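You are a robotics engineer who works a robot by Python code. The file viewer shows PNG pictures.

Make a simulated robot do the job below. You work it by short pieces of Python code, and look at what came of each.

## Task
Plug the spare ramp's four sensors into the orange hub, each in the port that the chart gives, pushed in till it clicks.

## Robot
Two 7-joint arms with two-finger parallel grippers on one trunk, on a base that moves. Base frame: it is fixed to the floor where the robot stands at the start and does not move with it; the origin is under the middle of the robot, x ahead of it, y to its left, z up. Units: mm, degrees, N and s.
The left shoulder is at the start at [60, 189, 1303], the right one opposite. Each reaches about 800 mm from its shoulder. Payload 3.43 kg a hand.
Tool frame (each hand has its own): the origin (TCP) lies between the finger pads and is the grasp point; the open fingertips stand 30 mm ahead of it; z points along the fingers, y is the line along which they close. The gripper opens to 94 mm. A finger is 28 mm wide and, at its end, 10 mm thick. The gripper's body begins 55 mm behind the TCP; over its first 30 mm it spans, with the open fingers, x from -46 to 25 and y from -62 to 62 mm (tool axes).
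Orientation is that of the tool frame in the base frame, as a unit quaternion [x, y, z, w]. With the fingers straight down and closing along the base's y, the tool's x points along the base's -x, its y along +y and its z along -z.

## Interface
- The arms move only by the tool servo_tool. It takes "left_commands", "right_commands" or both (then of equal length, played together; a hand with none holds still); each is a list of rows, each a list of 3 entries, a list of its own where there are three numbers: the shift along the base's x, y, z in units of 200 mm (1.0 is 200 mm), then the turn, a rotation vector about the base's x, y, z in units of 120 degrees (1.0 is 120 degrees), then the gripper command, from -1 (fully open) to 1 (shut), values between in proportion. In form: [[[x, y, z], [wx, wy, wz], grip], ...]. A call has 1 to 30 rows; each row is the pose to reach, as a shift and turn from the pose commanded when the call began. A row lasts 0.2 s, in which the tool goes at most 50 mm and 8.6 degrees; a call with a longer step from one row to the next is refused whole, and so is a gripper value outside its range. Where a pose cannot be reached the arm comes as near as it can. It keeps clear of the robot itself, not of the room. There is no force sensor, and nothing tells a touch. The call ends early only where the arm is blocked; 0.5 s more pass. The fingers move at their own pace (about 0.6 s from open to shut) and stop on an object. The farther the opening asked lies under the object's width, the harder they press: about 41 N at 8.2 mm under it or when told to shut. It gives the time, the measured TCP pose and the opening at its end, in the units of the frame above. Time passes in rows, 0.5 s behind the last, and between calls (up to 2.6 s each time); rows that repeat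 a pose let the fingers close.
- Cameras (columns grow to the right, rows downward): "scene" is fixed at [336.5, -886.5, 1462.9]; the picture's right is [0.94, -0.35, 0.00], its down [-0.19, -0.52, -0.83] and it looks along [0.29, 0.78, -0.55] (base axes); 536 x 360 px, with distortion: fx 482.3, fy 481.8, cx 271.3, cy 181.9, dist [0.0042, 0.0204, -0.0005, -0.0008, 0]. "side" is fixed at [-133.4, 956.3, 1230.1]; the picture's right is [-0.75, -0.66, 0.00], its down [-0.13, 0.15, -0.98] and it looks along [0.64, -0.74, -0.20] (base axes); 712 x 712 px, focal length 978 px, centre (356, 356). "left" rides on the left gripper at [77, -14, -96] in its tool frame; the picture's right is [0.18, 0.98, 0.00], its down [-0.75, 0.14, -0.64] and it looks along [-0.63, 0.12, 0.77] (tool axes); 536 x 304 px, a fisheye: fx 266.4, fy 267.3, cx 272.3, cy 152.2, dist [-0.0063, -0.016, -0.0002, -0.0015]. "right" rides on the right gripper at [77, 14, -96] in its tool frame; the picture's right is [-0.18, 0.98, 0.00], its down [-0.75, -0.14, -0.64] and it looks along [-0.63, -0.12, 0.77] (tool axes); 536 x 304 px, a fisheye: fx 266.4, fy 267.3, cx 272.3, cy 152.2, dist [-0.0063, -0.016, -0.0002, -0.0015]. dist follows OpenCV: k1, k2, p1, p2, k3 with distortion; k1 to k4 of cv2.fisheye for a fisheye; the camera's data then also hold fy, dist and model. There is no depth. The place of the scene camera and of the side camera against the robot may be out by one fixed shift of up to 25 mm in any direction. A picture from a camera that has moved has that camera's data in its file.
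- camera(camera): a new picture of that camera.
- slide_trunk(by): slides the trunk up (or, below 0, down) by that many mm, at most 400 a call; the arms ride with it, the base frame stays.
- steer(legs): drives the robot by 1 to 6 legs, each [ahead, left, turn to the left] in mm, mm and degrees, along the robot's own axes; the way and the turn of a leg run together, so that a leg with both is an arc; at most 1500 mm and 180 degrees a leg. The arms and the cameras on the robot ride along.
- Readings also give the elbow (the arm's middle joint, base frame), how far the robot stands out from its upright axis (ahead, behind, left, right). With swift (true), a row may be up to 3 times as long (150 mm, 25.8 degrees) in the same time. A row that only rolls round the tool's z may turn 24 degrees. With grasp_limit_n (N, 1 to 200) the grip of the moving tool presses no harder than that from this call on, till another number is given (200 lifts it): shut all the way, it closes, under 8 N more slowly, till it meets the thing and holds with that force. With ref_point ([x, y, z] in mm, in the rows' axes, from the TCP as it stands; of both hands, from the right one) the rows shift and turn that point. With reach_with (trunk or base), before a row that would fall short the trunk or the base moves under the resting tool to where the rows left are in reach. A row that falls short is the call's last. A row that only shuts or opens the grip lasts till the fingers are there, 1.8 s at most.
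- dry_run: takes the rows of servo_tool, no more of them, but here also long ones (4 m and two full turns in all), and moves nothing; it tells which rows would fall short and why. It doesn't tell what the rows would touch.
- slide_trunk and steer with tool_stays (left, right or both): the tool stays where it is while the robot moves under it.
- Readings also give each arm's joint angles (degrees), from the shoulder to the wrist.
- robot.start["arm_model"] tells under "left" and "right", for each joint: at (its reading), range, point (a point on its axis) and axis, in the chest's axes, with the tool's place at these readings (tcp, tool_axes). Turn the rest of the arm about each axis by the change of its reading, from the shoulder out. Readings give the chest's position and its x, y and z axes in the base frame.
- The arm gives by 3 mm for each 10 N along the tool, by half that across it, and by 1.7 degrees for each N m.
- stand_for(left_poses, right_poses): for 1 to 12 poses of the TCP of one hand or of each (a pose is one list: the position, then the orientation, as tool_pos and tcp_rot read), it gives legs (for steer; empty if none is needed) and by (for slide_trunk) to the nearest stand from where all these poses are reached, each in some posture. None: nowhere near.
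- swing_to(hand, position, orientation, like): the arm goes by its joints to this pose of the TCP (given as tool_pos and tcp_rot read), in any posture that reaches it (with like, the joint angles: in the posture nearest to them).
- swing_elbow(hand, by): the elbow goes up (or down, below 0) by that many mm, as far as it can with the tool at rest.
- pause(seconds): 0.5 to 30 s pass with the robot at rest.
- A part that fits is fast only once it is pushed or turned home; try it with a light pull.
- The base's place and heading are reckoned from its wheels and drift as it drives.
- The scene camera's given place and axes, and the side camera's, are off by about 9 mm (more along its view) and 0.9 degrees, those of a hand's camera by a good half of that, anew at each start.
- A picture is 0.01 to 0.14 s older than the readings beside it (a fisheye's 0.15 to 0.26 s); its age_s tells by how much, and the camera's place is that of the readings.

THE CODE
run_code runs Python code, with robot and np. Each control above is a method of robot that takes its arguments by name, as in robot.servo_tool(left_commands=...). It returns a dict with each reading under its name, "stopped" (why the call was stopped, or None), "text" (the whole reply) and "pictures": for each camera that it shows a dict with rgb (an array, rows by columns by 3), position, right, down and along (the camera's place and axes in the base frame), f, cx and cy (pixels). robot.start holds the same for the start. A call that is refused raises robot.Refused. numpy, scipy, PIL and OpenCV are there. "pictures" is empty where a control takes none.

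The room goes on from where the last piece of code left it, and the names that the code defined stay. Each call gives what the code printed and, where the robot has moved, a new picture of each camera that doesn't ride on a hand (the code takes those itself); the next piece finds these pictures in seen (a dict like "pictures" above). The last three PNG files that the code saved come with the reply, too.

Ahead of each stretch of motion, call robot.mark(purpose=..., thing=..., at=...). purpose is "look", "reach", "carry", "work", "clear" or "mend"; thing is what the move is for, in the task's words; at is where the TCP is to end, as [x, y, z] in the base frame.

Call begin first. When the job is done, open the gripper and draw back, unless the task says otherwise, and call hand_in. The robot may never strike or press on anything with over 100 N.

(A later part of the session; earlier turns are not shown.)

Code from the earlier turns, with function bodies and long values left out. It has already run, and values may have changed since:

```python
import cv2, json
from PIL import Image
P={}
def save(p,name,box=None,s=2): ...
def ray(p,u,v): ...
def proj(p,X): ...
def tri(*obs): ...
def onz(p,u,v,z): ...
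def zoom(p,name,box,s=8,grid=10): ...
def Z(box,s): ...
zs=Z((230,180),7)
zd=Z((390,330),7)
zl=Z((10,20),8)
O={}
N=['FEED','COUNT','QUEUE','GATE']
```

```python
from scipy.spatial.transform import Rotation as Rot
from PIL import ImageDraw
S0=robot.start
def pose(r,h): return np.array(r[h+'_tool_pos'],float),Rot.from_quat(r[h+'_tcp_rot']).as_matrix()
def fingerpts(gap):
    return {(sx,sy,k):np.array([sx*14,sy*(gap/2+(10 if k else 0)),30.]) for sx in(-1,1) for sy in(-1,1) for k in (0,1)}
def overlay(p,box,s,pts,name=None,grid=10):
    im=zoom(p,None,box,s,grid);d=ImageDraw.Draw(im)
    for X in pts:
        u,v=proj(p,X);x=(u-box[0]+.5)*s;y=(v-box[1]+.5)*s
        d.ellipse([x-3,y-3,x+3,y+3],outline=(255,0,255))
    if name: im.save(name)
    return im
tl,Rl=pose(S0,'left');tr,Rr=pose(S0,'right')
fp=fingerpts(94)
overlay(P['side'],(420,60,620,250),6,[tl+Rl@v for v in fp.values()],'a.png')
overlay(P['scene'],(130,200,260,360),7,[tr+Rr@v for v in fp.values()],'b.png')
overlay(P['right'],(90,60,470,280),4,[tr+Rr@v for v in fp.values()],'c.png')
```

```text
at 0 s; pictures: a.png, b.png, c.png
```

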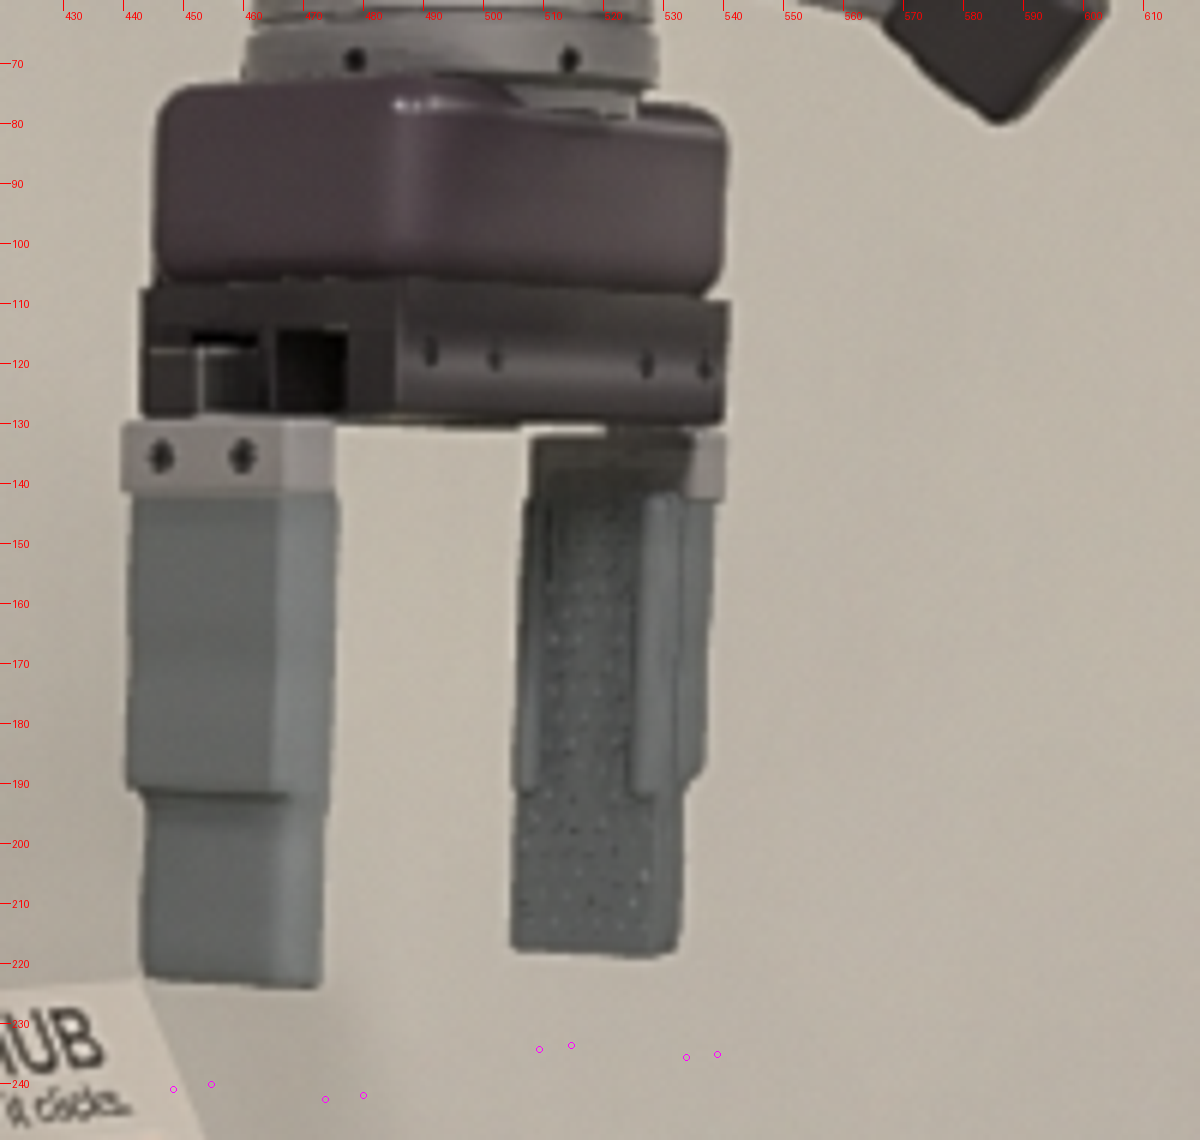

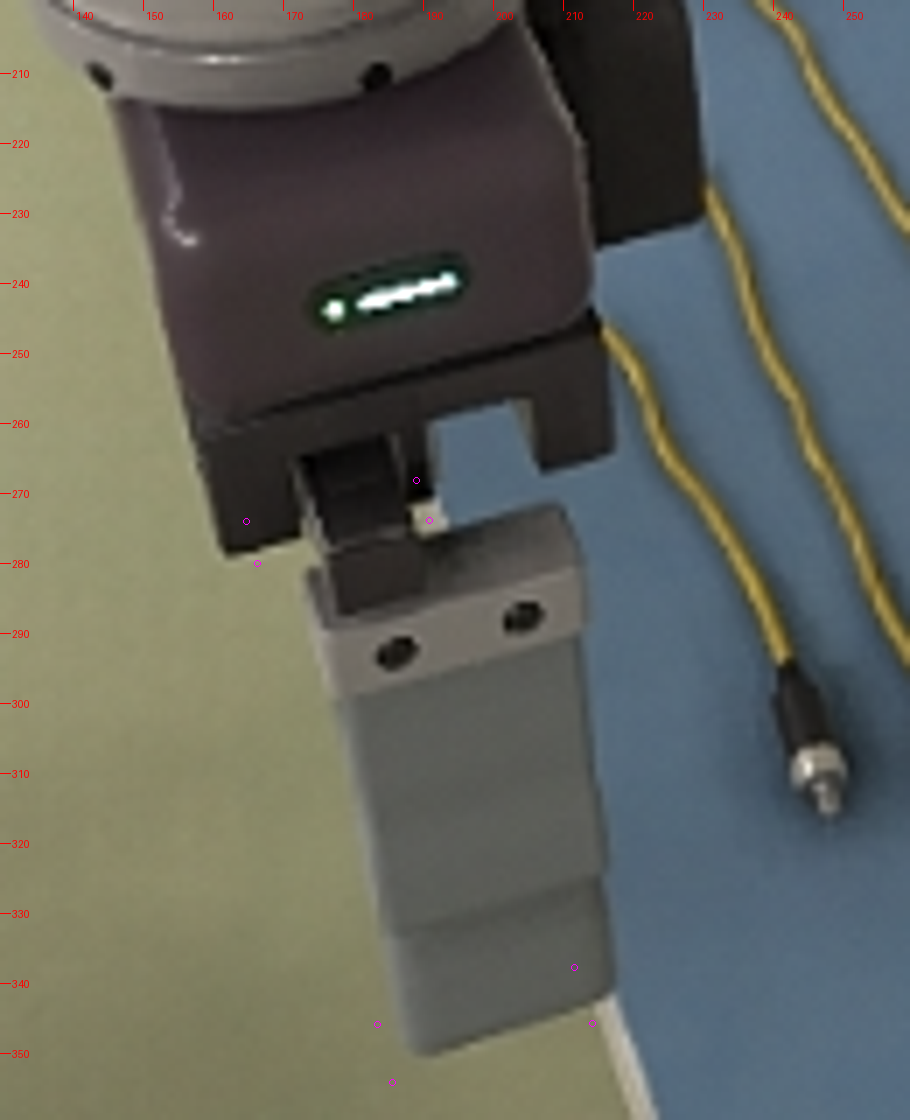

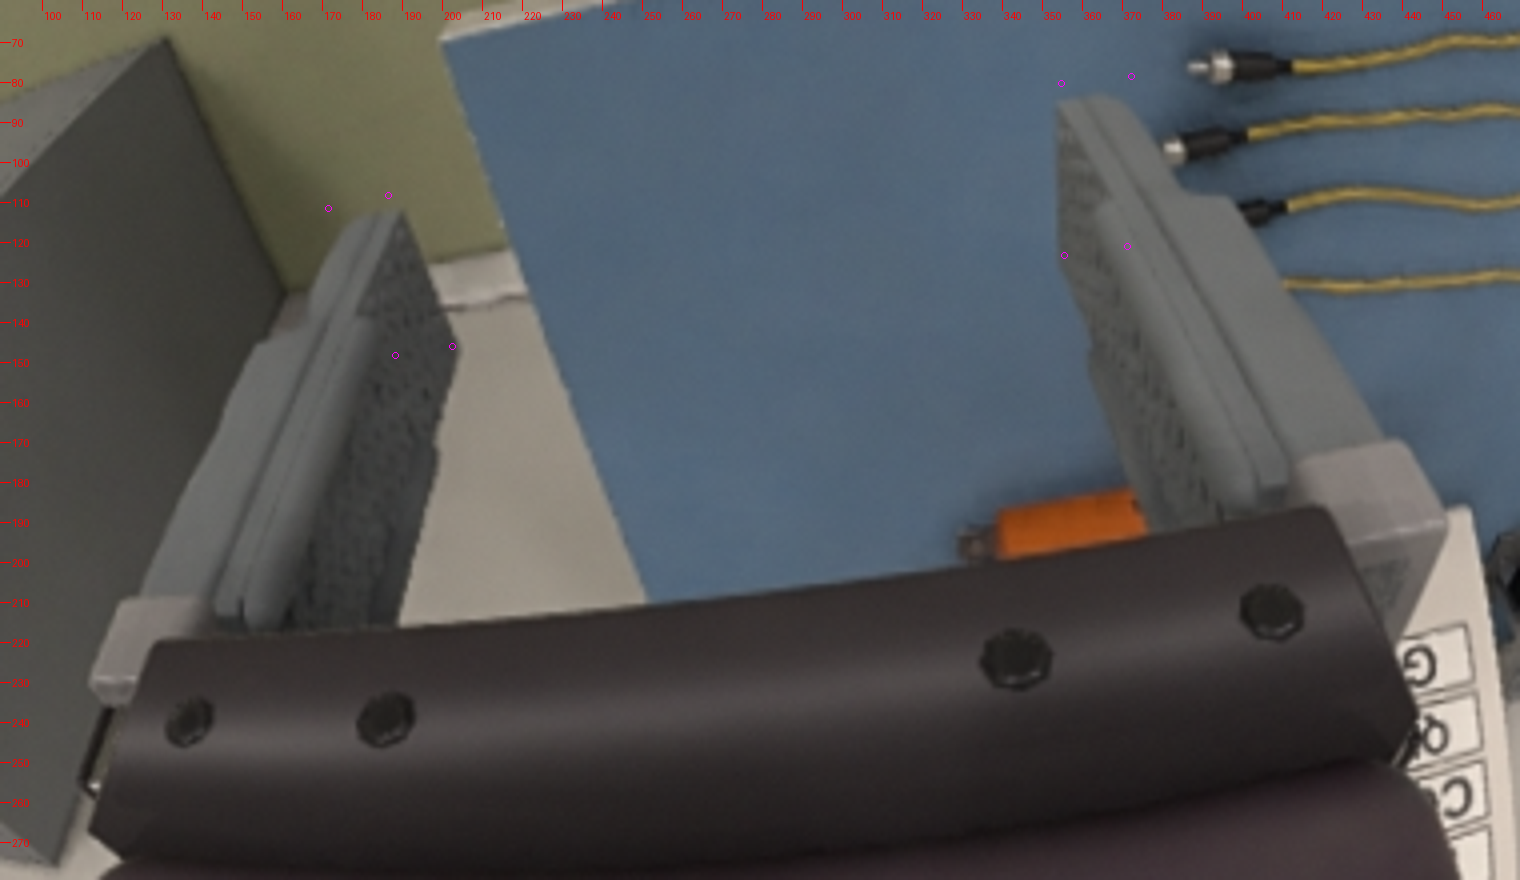

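```python
from scipy.optimize import least_squares
zr=Z((320,20),6);zd2=Z((0,340),4);zs2=Z((190,50),6)
for k,a in {'FEED_b':(558,340),'COUNT_b':(492,440),'QUEUE_b':(552,549),'FEED_c':(452,341),'COUNT_c':(380,465),'hubBR':(114,1010)}.items(): O[k]['right']=zr(*a)
O['FEED_t']={'scene':zs(130,946),'right':zr(404,341)}
O['sG']={'right':zr(1012,1005),'side':zd2(1160,299),'scene':zs2(882,674)}
O['sQ']={'right':zr(1146,965),'side':zd2(954,356),'scene':zs2(772,563)}
O['sC']={'right':zr(1252,924),'side':zd2(724,421),'scene':zs2(675,464)}
O['sF']={'side':zd2(468,495),'scene':zs2(590,377)}
O['tabL']={'side':zd2(1195,1104),'left':(384.5,53)}
def adj(p,x):
    q=dict(p);B=np.array([p['right'],p['down'],p['along']]).T
    U,_,Vt=np.linalg.svd(B);B=U@Vt
    q['position']=p['position']+B@x[:3]
    B2=B@Rot.from_rotvec(np.radians(x[3:6])).as_matrix()
    q['right'],q['down'],q['along']=B2.T
    return q
cams=['scene','side','left','right']
# known robot points
zf=Z((420,60),6);zg=Z((130,200),7);zh=Z((90,60),4)
KN=[('side',tl+Rl@np.array([-14,57,30]),zf(141,983),1.),('side',tl+Rl@np.array([14,47,30]),zf(323,988),1.),
    ('side',tl+Rl@np.array([-14,-47,30]),zf(510,950),1.),('side',tl+Rl@np.array([14,-57,30]),zf(678,953),1.),
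    ('scene',tr+Rr@np.array([14,-57,30]),zg(410,1062),1.),('scene',tr+Rr@np.array([-14,-57,30]),zg(620,998),1.),
    ('right',tr+Rr@np.array([14,47,30]),zh(1057,100),1.5),('right',tr+Rr@np.array([-14,47,30]),zh(1058,262),2.5),
    ('right',tr+Rr@np.array([14,-47,30]),zh(401,210),1.5),('right',tr+Rr@np.array([-14,-47,30]),zh(461,352),2.)]
keys=list(O)
X0=np.array([tri(*[(P[c],*uv) for c,uv in O[k].items()])[0] for k in keys])
def res(v):
    C={c:adj(P[c],v[6*i:6*i+6]) for i,c in enumerate(cams)};X=v[24:].reshape(-1,3);r=[]
    for k,x in zip(keys,X):
        for c,uv in O[k].items(): r+=list((proj(C[c],x)-uv)/0.5)
    for c,x,uv,s in KN: r+=list((proj(C[c],x)-uv)/s)
    for i,c in enumerate(cams):
        r+=list(v[6*i:6*i+3]/(14 if i<2 else 3))+list(v[6*i+3:6*i+6]/(.6 if i<2 else .35))
    return np.array(r)
sol=least_squares(res,np.r_[np.zeros(24),X0.ravel()],loss='soft_l1')
print(sol.cost,np.round(sol.x[:24].reshape(4,6),2).tolist())
CE={c:sol.x[6*i:6*i+6] for i,c in enumerate(cams)}
W=dict(zip(keys,sol.x[24:].reshape(-1,3)))
for k in keys: print(k,W[k])
C0={c:adj(P[c],CE[c]) for c in cams}
zt=W['hubBR'][2]
print('table corner',onz(C0['right'],*zh(444,41),zt))
```

```text
18.569381615865936 [[1.2, 7.85, 14.79, -0.25, -0.35, 1.39], [8.16, 11.38, -0.19, -0.38, -0.07, -0.56], [1.92, 2.06, 0.8, -0.74, 0.14, -0.08], [-0.27, -1.21, -3.58, -0.1, -0.04, 0.15]]
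p1 [ 731.  -239.8  863.1]
p2 [ 731.1 -275.6  863.3]
p3 [ 731.5 -311.6  863.2]
p4 [ 731.9 -347.4  863.4]
p5 [ 732.3 -383.7  863.3]
p6 [ 732.8 -419.6  863. ]
FEED_b [ 486.  -312.6  826.9]
COUNT_b [ 517.1 -332.   826.7]
QUEUE_b [ 556.1 -308.2  827. ]
GATE_b [ 603.5 -354.9  825.9]
FEED_c [ 482.4 -347.7  827.8]
COUNT_c [ 520.5 -367.3  828. ]
QUEUE_c [ 560.3 -343.8  827.3]
GATE_c [ 607.  -390.4  826.7]
hubTR [ 735.3 -448.7  896. ]
hubBR [ 735.  -450.   818.8]
hubTL [ 732.3 -210.3  897.7]
hubBL [ 732.  -210.4  818.9]
hubTRb [ 781.3 -448.6  897.9]
hubTLb [ 779.6 -210.   896.7]
FEED_t [ 480.5 -362.7  831.2]
sG [822.8  -9.2 842.7]
sQ [822.   90.7 842.9]
sC [821.2 190.3 842.5]
sF [820.2 289.4 841.9]
tabL [414.9 388.3 817.2]
table corner [ 424.7 -650.9  818.8]
at 0 s; pictures: none, as the robot has not moved
```

```python
def Rdown(psi,tilt=0):
    # psi: heading of the plug's pin (tool -x) in the base frame
    return (Rot.from_euler('z',psi,degrees=True)*Rot.from_euler('y',180-tilt,degrees=True)).as_matrix()
def q(R): return Rot.from_matrix(R).as_quat().tolist()
PORT={'FEED':5,'COUNT':1,'QUEUE':6,'GATE':3}
poses=[]
for n in N:
    b,c=W[n+'_b'],W[n+'_c'];d=c-b;psi=np.degrees(np.arctan2(d[1],d[0]));print(n,psi,np.linalg.norm(d))
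    g=(b+c)/2;poses.append([g[0],g[1],850]+q(Rdown(psi)))
    p=W['p%d'%PORT[n]];poses.append([p[0]-15,p[1],887]+q(Rdown(0.5)))
poses.append([690,-420,950]+q(Rdown(0.5)))
poses.append([480,-330,950]+q(Rdown(-95)))
r=robot.stand_for(right_poses=poses);print(r['text'])
import inspect
print([m for m in dir(robot) if not m.startswith('_')])
```

```text
FEED -95.98933578985208 35.37554098954354
COUNT -84.46394137262115 35.473901639595404
QUEUE -83.2175487556342 35.86371369984291
GATE -84.30269313776579 35.7267691595059
legs: [[225.0, -75.0, 0.0]]
by: -100.0
['Refused', 'start']
at 0 s; pictures: scene, side
```

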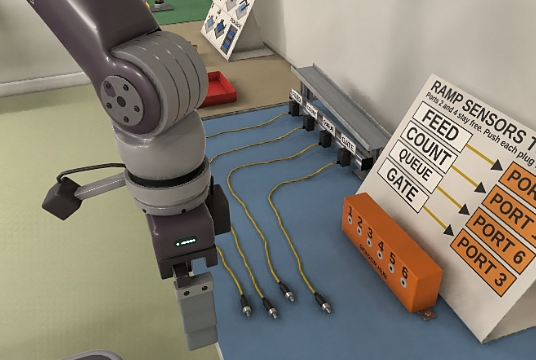

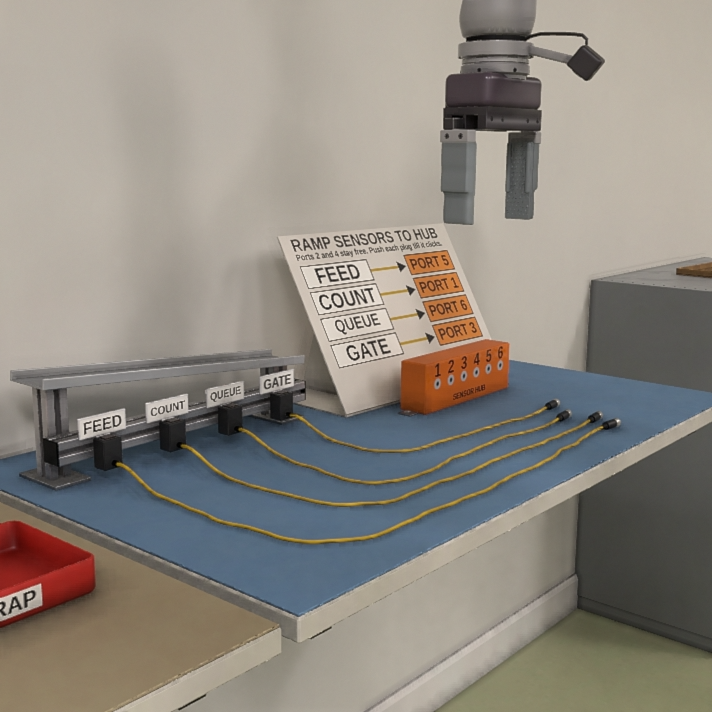

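```python
AM=S0['arm_model']['right']
def fk(j,am=AM):
    T=np.eye(4)
    for a0,a,pt,ax in zip(am['at'],j,am['point'],am['axis']):
        ax=np.array(ax)/np.linalg.norm(ax);R=Rot.from_rotvec(ax*np.radians(a-a0)).as_matrix()
        M=np.eye(4);M[:3,:3]=R;M[:3,3]=np.array(pt)-R@pt;T=T@M
    return T[:3,:3]@am['tcp']+T[:3,3],T[:3,:3]@np.array(am['tool_axes']).T
rg=np.array(AM['range'])
def ik(p,R,j0=None):
    j0=np.array(AM['at']) if j0 is None else j0
    mid=rg.mean(1);hw=(rg[:,1]-rg[:,0])/2
    f=lambda j:np.r_[fk(j)[0]-p,5*np.degrees(Rot.from_matrix(fk(j)[1]@R.T).as_rotvec()),0.3*((j-mid)/hw)**3]
    s=least_squares(f,j0,bounds=(rg[:,0],rg[:,1]));return s.x,np.linalg.norm(s.fun[:6])
for st in [(225,-75,-100),(180,-140,-130),(190,-140,-150),(200,-140,-100)]:
    print(st)
    for ps in [poses[i] for i in (0,1,3,5,6,8,9)]:
        p=np.array(ps[:3])-np.array([st[0],st[1],1303+st[2]]);j,e=ik(p,Rot.from_quat(ps[3:]).as_matrix())
        print('  ',np.round(ps[:3]),j,round(e,1))
for z in (200,300,400): print(onz(C0['scene'],105,351,z),onz(C0['scene'],121,359,z))
for uv in [(432.5,73),(356,192),(483,343)]:
    print(uv)
print('chart TL',tri((C0['scene'],432.3,73),(C0['side'],277.5,236)))
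print('chart BR',onz(C0['scene'],483,343,819),'BL',onz(C0['side'],346,416,819))
```

```text
(225, -75, -100)
   [ 484. -330.  850.] [ 18.6  28.9  54.6 109.4  -0.2 -12.8  77.5] 0.0
   [ 717. -384.  887.] [ 15.6  58.2   9.6  84.7   0.1  27.6 -16.2] 0.0
   [ 716. -240.  887.] [-3.  55.8 10.9 89.1  0.2 24.3  2.4] 0.0
   [ 718. -420.  887.] [ 19.9  59.9   8.8  81.6   0.1  29.8 -20.4] 0.0
   [ 605. -373.  850.] [18.9 46.7 28.5 98.9  0.3  6.  65.1] 0.0
   [ 690 -420  950] [ 21.2  47.7   8.7  93.    0.1  30.7 -21.7] 0.0
   [ 480 -330  950] [ 19.    8.9  45.4 125.8  36.    0.1  40. ] 0.0
(180, -140, -130)
   [ 484. -330.  850.] [  0.6  17.9  59.7 102.5  47.7   0.1  47.6] 0.0
   [ 717. -384.  887.] [ 6.7 59.   6.5 78.4  0.1 36.2 -7.3] 0.0
   [ 716. -240.  887.] [-10.4  59.6   6.3  77.3   0.1  36.9   9.8] 0.0
   [ 718. -420.  887.] [ 10.9  60.1   6.1  76.5   0.1  37.4 -11.4] 0.0
   [ 605. -373.  850.] [  7.   47.6  19.5 100.3   0.2  12.7  77. ] 0.0
   [ 690 -420  950] [ 11.6  48.    6.   87.8   0.1  38.3 -12.1] 0.0
   [ 480 -330  950] [  0.6   8.9  37.2 124.4   0.4   9.6  94. ] 0.0
(190, -140, -150)
   [ 484. -330.  850.] [  0.7  14.5  56.9 108.6  47.7   0.1  47.6] 0.0
   [ 717. -384.  887.] [ 6.8 54.9  6.7 82.6  0.1 35.9 -7.4] 0.0
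   [ 716. -240.  887.] [-10.6  55.4   6.5  81.6   0.1  36.6  10. ] 0.0
   [ 718. -420.  887.] [ 11.1  55.9   6.3  80.8   0.1  37.1 -11.7] 0.0
   [ 605. -373.  850.] [  7.2  42.1  21.9 102.8   0.2  13.3  76.9] 0.0
   [ 690 -420  950] [ 11.8  44.2   5.8  91.1   0.1  39.  -12.4] 0.0
   [ 480 -330  950] [  0.7   4.7  35.  128.2   0.3  12.2  94. ] 0.0
(200, -140, -100)
   [ 484. -330.  850.] [ 0.7 11.8 78.  90.3 52.3  0.1 43. ] 0.0
   [ 717. -384.  887.] [ 7.  59.9  8.7 81.5  0.1 29.9 -7.6] 0.0
   [ 716. -240.  887.] [-10.8  60.4   8.5  80.5   0.2  30.6  10.2] 0.0
   [ 718. -420.  887.] [ 11.3  60.9   8.3  79.8   0.1  31.2 -11.9] 0.0
   [ 605. -373.  850.] [ 7.4 48.9 25.  98.9  0.4  7.2 76.5] 0.0
   [ 690 -420  950] [ 12.1  48.5   8.4  91.7   0.1  31.6 -12.7] 0.0
   [ 480 -330  950] [  0.7  14.4  38.7 126.9  43.    0.1  51.3] 0.0
[170.8 197.  200. ] [213.5 149.  200. ]
[184.4 110.8 300. ] [223.7  66.6 300. ]
[197.9  24.5 400. ] [233.9 -15.8 400. ]
(432.5, 73)
(356, 192)
(483, 343)
chart TL (array([ 963.7, -125.1, 1082.6]), [0.6, 0.6])
chart BR [ 802.8 -540.7  819. ] BL [ 813.6 -121.3  819. ]
at 0 s; pictures: none, as the robot has not moved
```

```python
print('cab floor corner',onz(C0['right'],131,69,0),onz(C0['right'],162,132,0))
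for uv in [(24,198),(104,275)]:
    print(uv,tri((C0['right'],*uv),(C0['side'],590,281)))
print('wall-side floor corner',onz(C0['side'],580,607,0))
for X in [(559,24,1012),(559,24+57,1012),(559,24-57,1012),(732,-240,863),(732,-420,863)]: print(X,proj(C0['side'],X))
```

```text
cab floor corner [  591.8 -1319.2     0. ] [ 1012.4 -1307.      0. ]
(24, 198) (array([ 423. , -443.9, 1112.7]), [169.6, 169.6])
(104, 275) (array([ 1052.4, -1333.9,   886.7]), [1.2, 1.2])
wall-side floor corner [ 1013. -1311.     0.]
(559, 24, 1012) [424.6 323.8]
(559, 81, 1012) [394.8 330. ]
(559, -33, 1012) [452.3 318. ]
(732, -240, 863) [436.6 383.2]
(732, -420, 863) [500.4 364.9]
at 0 s; pictures: none, as the robot has not moved
```

```python
def show(r):
    print({k:r[k] for k in ['stopped','time_s','right_tool_pos','right_tcp_rot','right_finger_gap','right_joint angles','robot x, y, heading','chest position'] if k in r})
robot.mark(purpose='reach',thing='GATE sensor plug',at=[556,-667,967])
r=robot.steer(legs=[[180,-140,0]]);show(r)
if not r['stopped']:
    r=robot.slide_trunk(by=-135);show(r)
V={}
def snap(name,c='right'):
    r=robot.camera(camera=c);p=r['pictures'][c];p['tcp']=pose(r,'right');p['gap']=r['right_finger_gap'];V[name]=p;return p
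p=snap('v1');save(p,'a.png',s=3)
print(p['tcp'])
```

```text
{'stopped': None, 'time_s': 2.3, 'right_tool_pos': [559.6, -669.3, 1102.8], 'right_tcp_rot': [0.001, 1.0, 0.001, -0.002], 'right_finger_gap': 94.0, 'right_joint angles': [47.0, 42.3, 10.7, 85.4, 0.0, 41.7, -47.0], 'robot x, y, heading': [181.3, -144.7, -0.0], 'chest position': [187.9, -143.2, 1302.8]}
{'stopped': None, 'time_s': 4.5, 'right_tool_pos': [559.3, -669.2, 968.5], 'right_tcp_rot': [0.001, 1.0, 0.001, -0.002], 'right_finger_gap': 94.0, 'right_joint angles': [47.1, 42.3, 10.8, 85.1, 0.0, 41.9, -47.1], 'robot x, y, heading': [181.2, -144.6, -0.0], 'chest position': [186.6, -143.4, 1168.6]}
Traceback (most recent call last):
  File "code9", line 11, in <module>
    p=snap('v1');save(p,'a.png',s=3)
  File "code9", line 10, in snap
    r=robot.camera(camera=c);p=r['pictures'][c];p['tcp']=pose(r,'right');p['gap']=r['right_finger_gap'];V[name]=p;return p
                                                         ~~~~^^^^^^^^^^^
  File "code4", line 5, in pose
    def pose(r,h): return np.array(r[h+'_tool_pos'],float),Rot.from_quat(r[h+'_tcp_rot']).as_matrix()
                                   ~^^^^^^^^^^^^^^^
KeyError: 'right_tool_pos'
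at 5 s; pictures: scene, side
```

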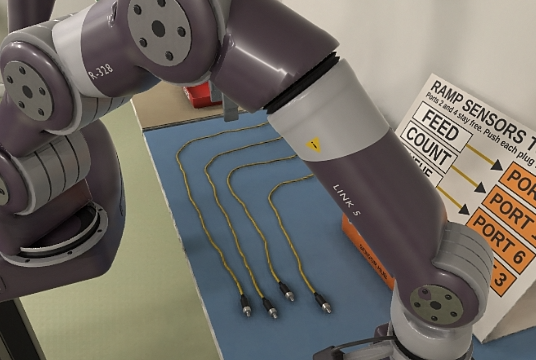

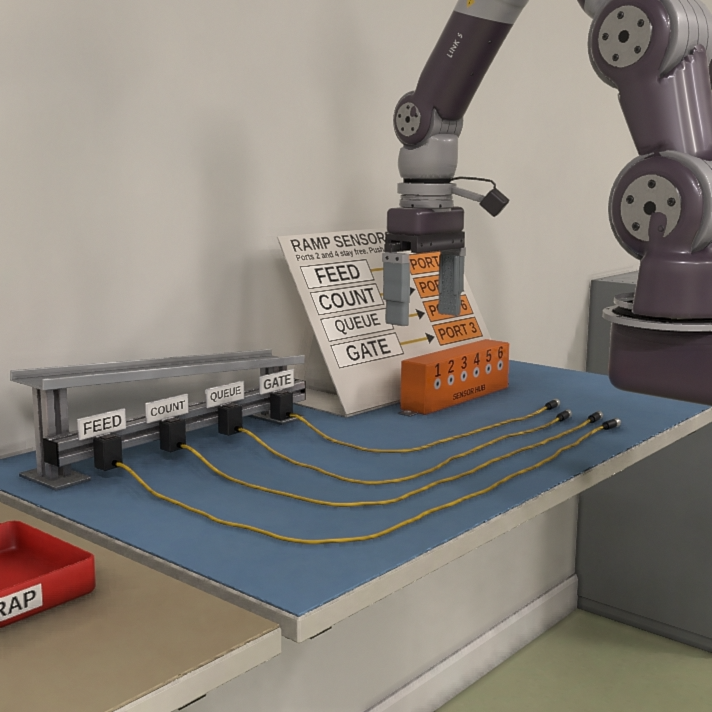

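```python
last=r
def snap(name,c='right'):
    rr=robot.camera(camera=c);p=rr['pictures'][c];p['tcp']=pose(last,'right');p['gap']=last['right_finger_gap'];p['cam']=c;V[name]=p;return p
p=snap('v1');save(p,'a.png',s=3)
p=snap('l1','left');save(p,'b.png',s=3)
print(V['v1']['tcp'],V['v1']['position'])
print(last['text'])
```

```text
(array([ 559.3, -669.2,  968.5]), array([[-1.,  0., -0.],
       [ 0.,  1.,  0.],
       [ 0.,  0., -1.]])) [ 482.2 -655.3 1062.8]
time_s: 4.5
left_tool_pos: [565.0, 20.0, 1047.1]
left_tcp_rot: [0.0, 1.0, 0.001, -0.001]
left_finger_gap: 94.1
left_joint angles: [-4.5, 14.8, 8.6, 121.2, -0.1, 35.4, 4.6]
left_elbow: [381.0, 35.4, 1452.9]
right_tool_pos: [559.3, -669.2, 968.5]
right_tcp_rot: [0.001, 1.0, 0.001, -0.002]
right_finger_gap: 94.0
right_joint angles: [47.1, 42.3, 10.8, 85.1, 0.0, 41.9, -47.1]
right_elbow: [414.7, -516.2, 1352.8]
trunk travel left (down, up): [-740.0, 250.0]
robot x, y, heading: [181.2, -144.6, -0.0]
stands out: [430.0, 249.0, 258.0, 589.0]
chest position: [186.6, -143.4, 1168.6]
chest axes: [[1.0, -0.0012, -0.0012], [0.0012, 1.0, 0.001], [0.0012, -0.001, 1.0]]
at 5 s; pictures: a.png, b.png
```

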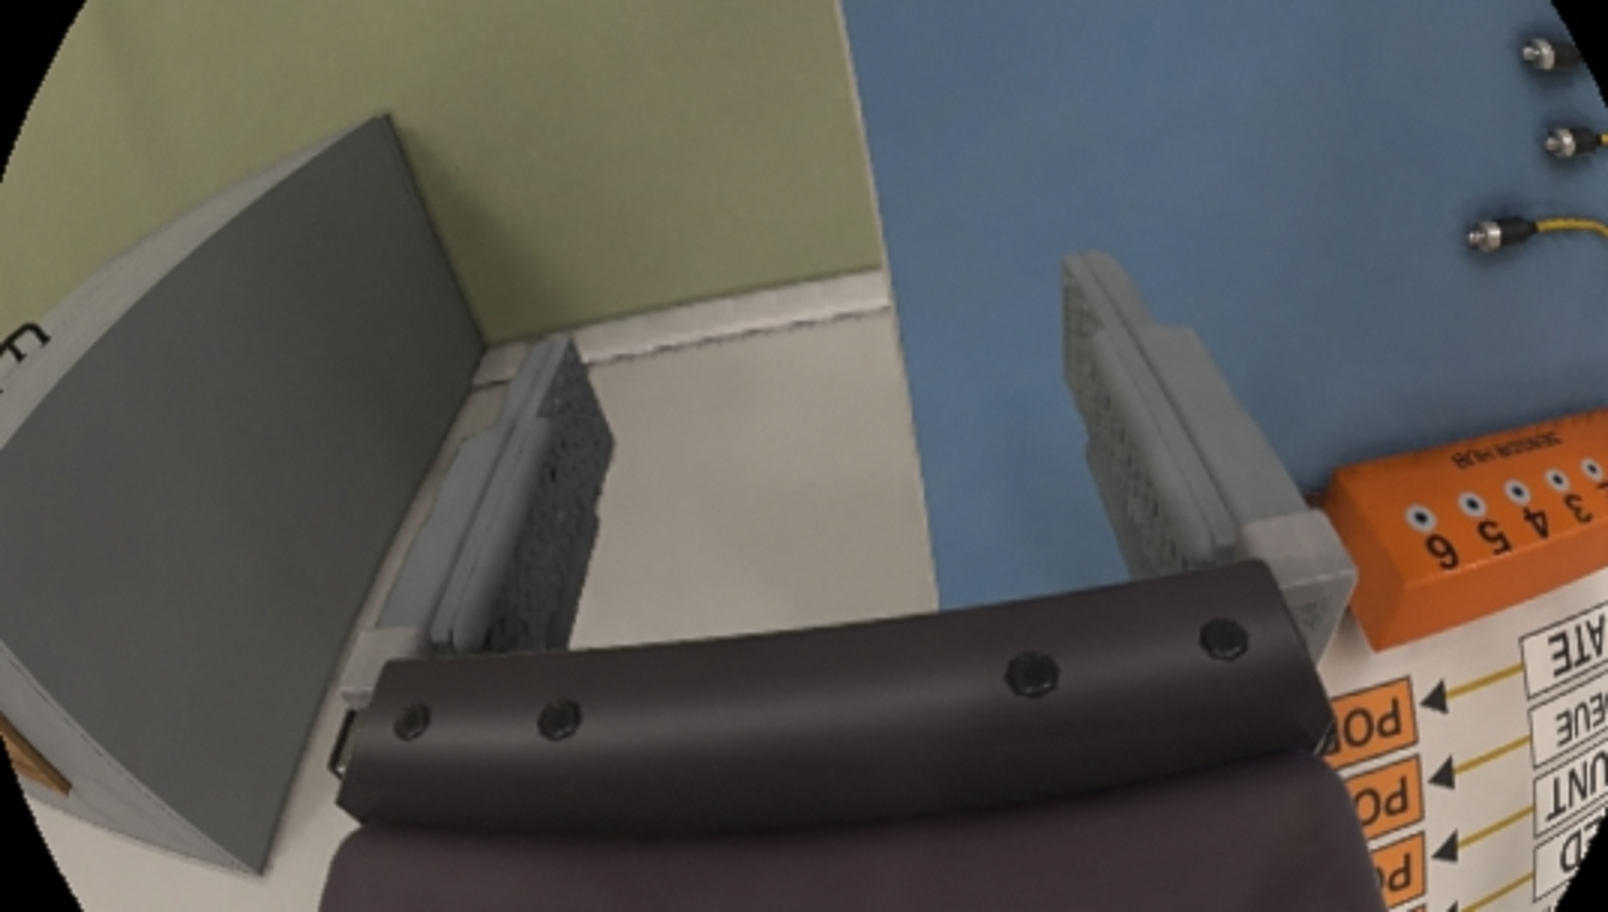

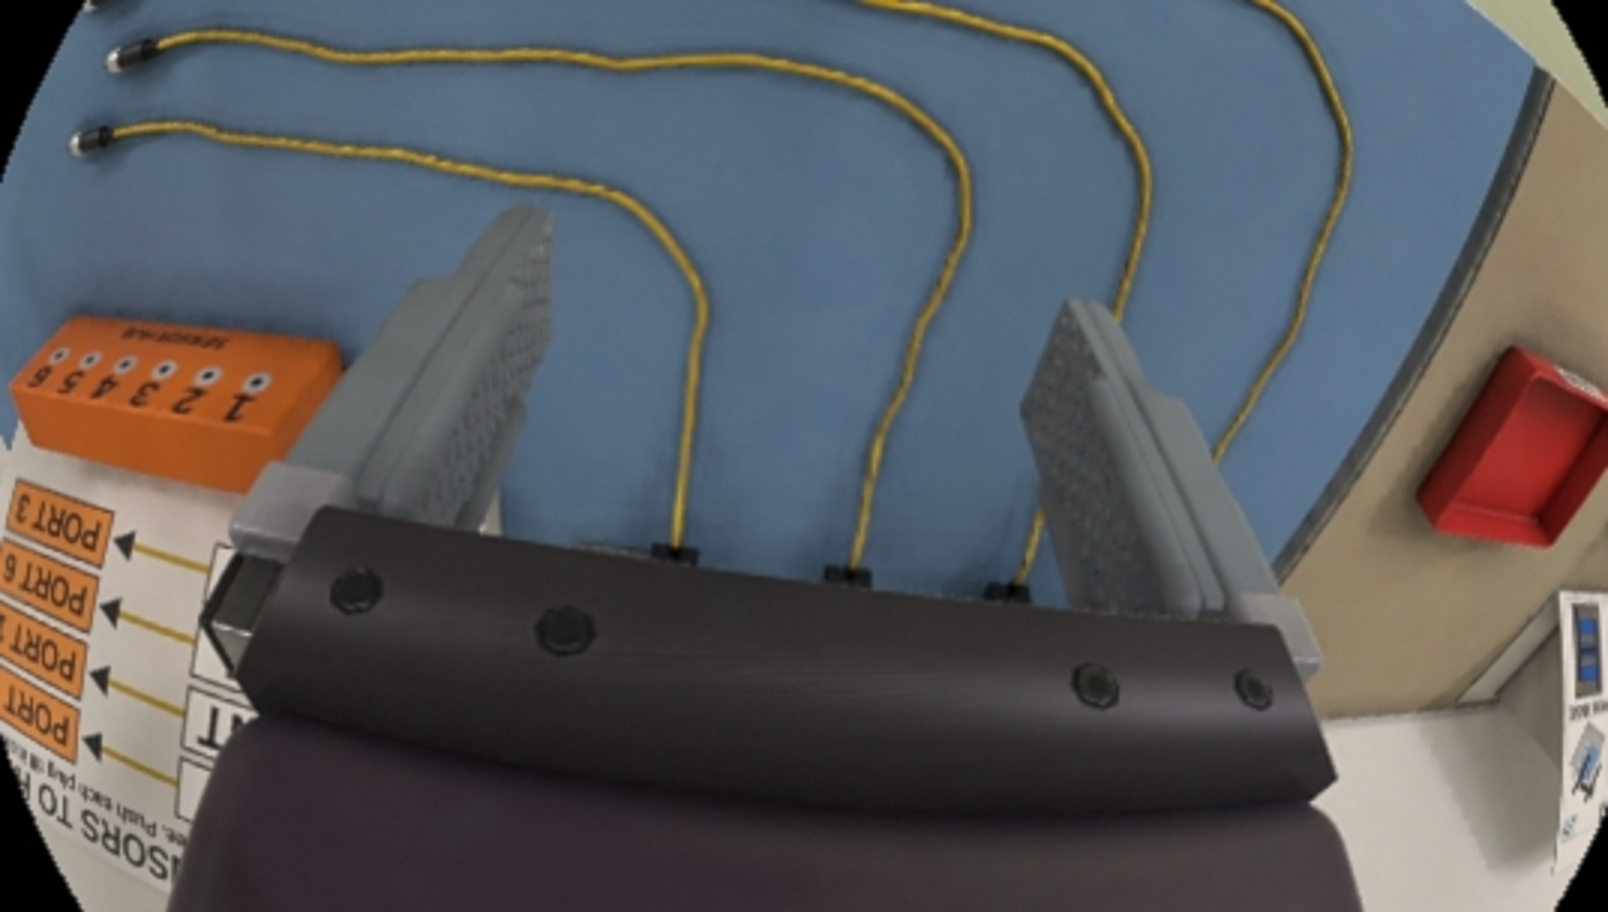

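```python
rr=robot.camera(camera='right');print(rr.keys(),rr['text'])
from scipy.spatial.transform import Slerp
def gcmd(mm): return float(np.clip(1-2*mm/94.,-1,1))
CMD={'p':pose(last,'right')[0].copy(),'R':pose(last,'right')[1].copy(),'g':-1.}
def mkrows(samples):
    return [[((p-CMD['p'])/200).tolist(),(np.degrees(Rot.from_matrix(R@CMD['R'].T).as_rotvec())/120).tolist(),float(g)] for p,R,g in samples]
def seg(a,b,n,ease=True):
    sl=Slerp([0,1],Rot.from_matrix([a[1],b[1]]));out=[]
    for i in range(1,n+1):
        t=i/n;s=(0.5*t+0.5*(3*t*t-2*t**3)) if ease else t
        out.append((np.asarray(a[0],float)*(1-s)+np.asarray(b[0],float)*s,sl(min(s,1)).as_matrix(),a[2]*(1-s)+b[2]*s))
    return out
def cur(): return (CMD['p'].copy(),CMD['R'].copy(),CMD['g'])
def steps(samples):
    s=[cur()]+samples
    return max(np.linalg.norm(b[0]-a[0]) for a,b in zip(s,s[1:])),max(np.degrees(Rot.from_matrix(b[1]@a[1].T).magnitude()) for a,b in zip(s,s[1:]))
def play(samples,**kw):
    global last
    r=robot.servo_tool(right_commands=mkrows(samples),**kw);last=r
    CMD['p'],CMD['R'],CMD['g']=np.array(samples[-1][0],float),samples[-1][1],samples[-1][2]
    t,R=pose(r,'right')
    print('stopped',r['stopped'],'t',r['time_s'],'tcp',t,'err',t-CMD['p'],'rot err',np.round(np.degrees(Rot.from_matrix(R@CMD['R'].T).as_rotvec()),2).tolist(),'gap',r['right_finger_gap'],'J',r['right_joint angles'])
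    return r
tgt=(np.array([605.,-371,905]),Rdown(-84.3),gcmd(36))
sm=seg(cur(),tgt,13);print(steps(sm))
d=robot.dry_run(right_commands=mkrows(sm));print(d.keys(),d['text'])
```

```text
dict_keys(['stopped', 'text', 'taken', 'pictures']) taken
(np.float64(29.608384060282873), np.float64(8.085201685882856))
dict_keys(['stopped', 'text', 'every row is in reach', 'pictures']) every row is in reach
at 5 s; pictures: scene, side
```

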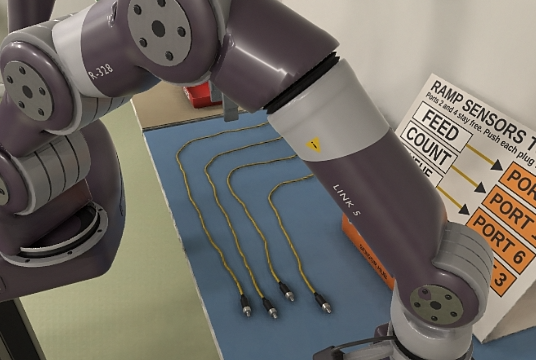

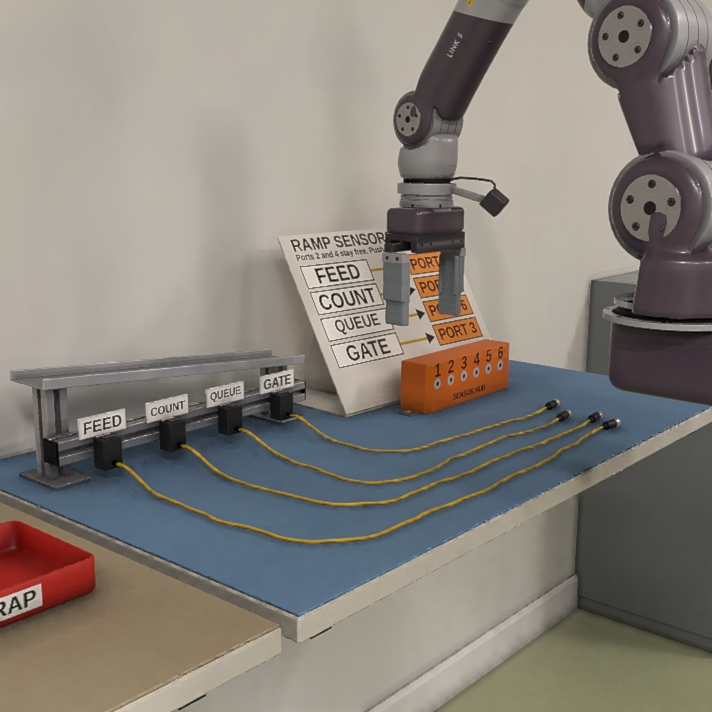

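```python
robot.mark(purpose='reach',thing='GATE sensor plug',at=[605,-371,905])
r=play(sm)
p=snap('v2');save(p,'a.png',s=3)
t,R=p['tcp'];print(R.T@(p['position']-t), np.round(R.T@np.array([p['right'],p['down'],p['along']]).T,4).tolist())
p0=P['right'];print(Rr.T@(p0['position']-tr), np.round(Rr.T@np.array([p0['right'],p0['down'],p0['along']]).T,4).tolist())
```

```text
stopped None t 8.2 tcp [ 604.8 -370.8  905.8] err [-0.2  0.2  0.8] rot err [-0.17, 0.15, 0.21] gap 36.1 J [6.2, 33.6, 24.0, 103.4, -0.7, 19.1, 78.4]
[ 75.7  13.9 -95.6] [[-0.1836, -0.754, -0.6307], [0.983, -0.1396, -0.1194], [0.0021, -0.6419, 0.7669]]
[ 77.9  14.6 -96.4] [[-0.1838, -0.7516, -0.6335], [0.983, -0.1394, -0.1198], [0.0018, -0.6447, 0.7644]]
at 8 s; pictures: scene, side, a.png
```

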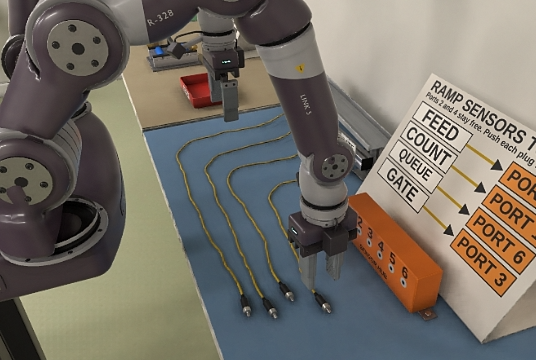

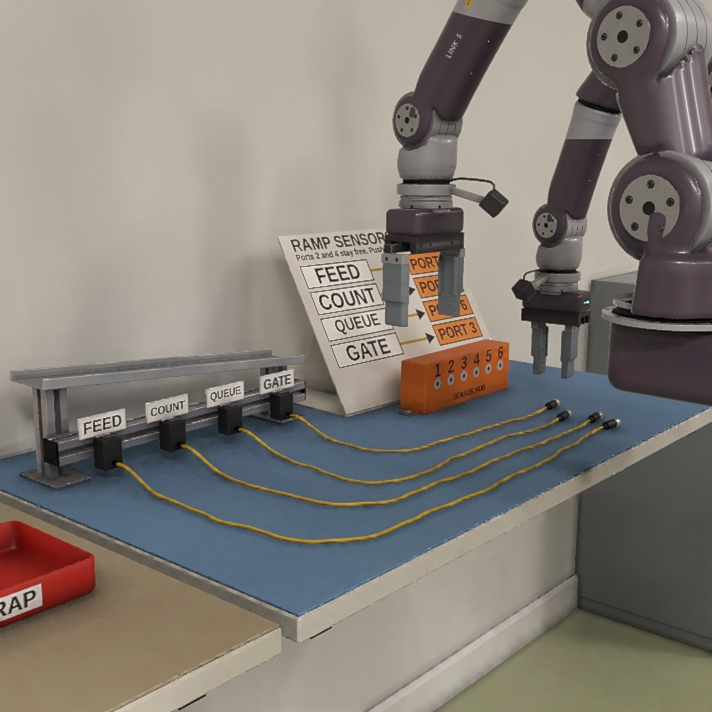

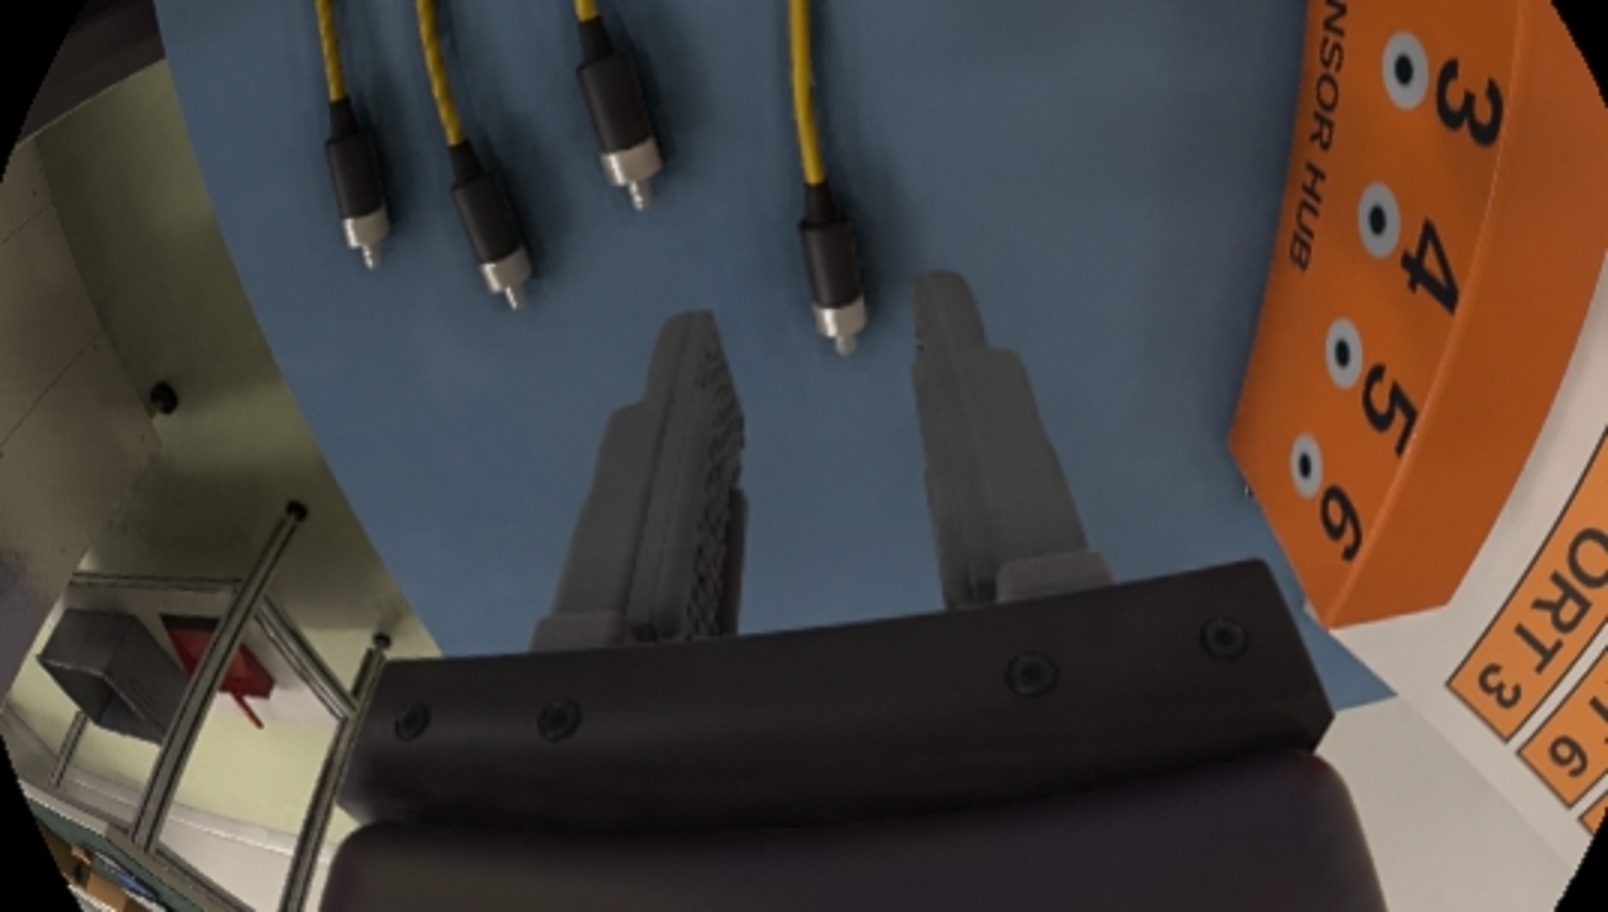

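```python
p2=snap('v2b');print(V['v2']['position'],p2['position'],V['v2']['along'].tolist(),p2['along'].tolist())
zoom(p2,'a.png',(95,0,335,150),7)
def darkcen(p,uv,rad=3):
    g=p['rgb'].astype(float)[:,:,2]*0.5+p['rgb'].astype(float)[:,:,1]*0.5
    u,v=uv
    for _ in range(4):
        yy,xx=np.mgrid[0:g.shape[0],0:g.shape[1]]
        m=((xx-u)**2+(yy-v)**2<=rad**2);vals=g[m];thr=(vals.min()+np.percentile(vals,90))/2+5
        w=np.clip(thr-g,0,None)*m;u,v=(w*xx).sum()/w.sum(),(w*yy).sum()/w.sum()
    return np.array([u,v])
def ringcen(p,uv,rad=16):
    # centre of the grey ring (low saturation) on the orange face
    rgb=cv2.resize(p['rgb'],None,fx=4,fy=4,interpolation=cv2.INTER_CUBIC).astype(float)
    b=rgb[:,:,2];U,Vv=(uv[0]+.5)*4-.5,(uv[1]+.5)*4-.5
    yy,xx=np.mgrid[0:b.shape[0],0:b.shape[1]];m=(xx-U)**2+(yy-Vv)**2<=(4*rad)**2
    thr=(np.percentile(b[m],97)+np.percentile(b[m],25))/2
    cs,h=cv2.findContours(((b>thr)&m).astype(np.uint8),cv2.RETR_CCOMP,cv2.CHAIN_APPROX_NONE)
    cs=sorted([c for c in cs if len(c)>12],key=cv2.contourArea,reverse=True)[:2]
    out=[]
    for c in cs:
        (x,y),ax,an=cv2.fitEllipse(c);out.append((round((x+.5)/4-.5,2),round((y+.5)/4-.5,2),round(ax[0]/4,1),round(ax[1]/4,1)))
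    return out
z3=Z((0,0),3)
for uv in [(1404,70),(1378,220),(1343,353),(1305,465)]: print(np.round(darkcen(p2,z3(*uv),7),2).tolist(),ringcen(p2,z3(*uv)))
zoom(V['v1'],'b.png',(416,0,536,230),6)
zoom(V['l1'],'c.png',(0,0,130,170),7)
```

```text
[ 611.1 -293.8 1001.2] [ 611.1 -293.8 1001.2] [-0.0558, -0.6419, -0.7649] [-0.0558, -0.6419, -0.7649]
[467.47, 22.82] [(467.95, 23.09, 15.0, 25.3), (467.48, 22.82, 6.3, 10.4)]
[458.64, 72.98] [(459.2, 73.01, 13.8, 24.6), (458.65, 72.95, 5.6, 10.1)]
[445.62, 117.43] [(447.54, 117.41, 12.0, 22.9), (447.0, 117.38, 4.9, 9.4)]
[430.14, 155.03] [(435.08, 154.76, 10.2, 20.5), (434.57, 154.77, 4.0, 8.4)]
at 8 s; pictures: a.png, b.png, c.png
```

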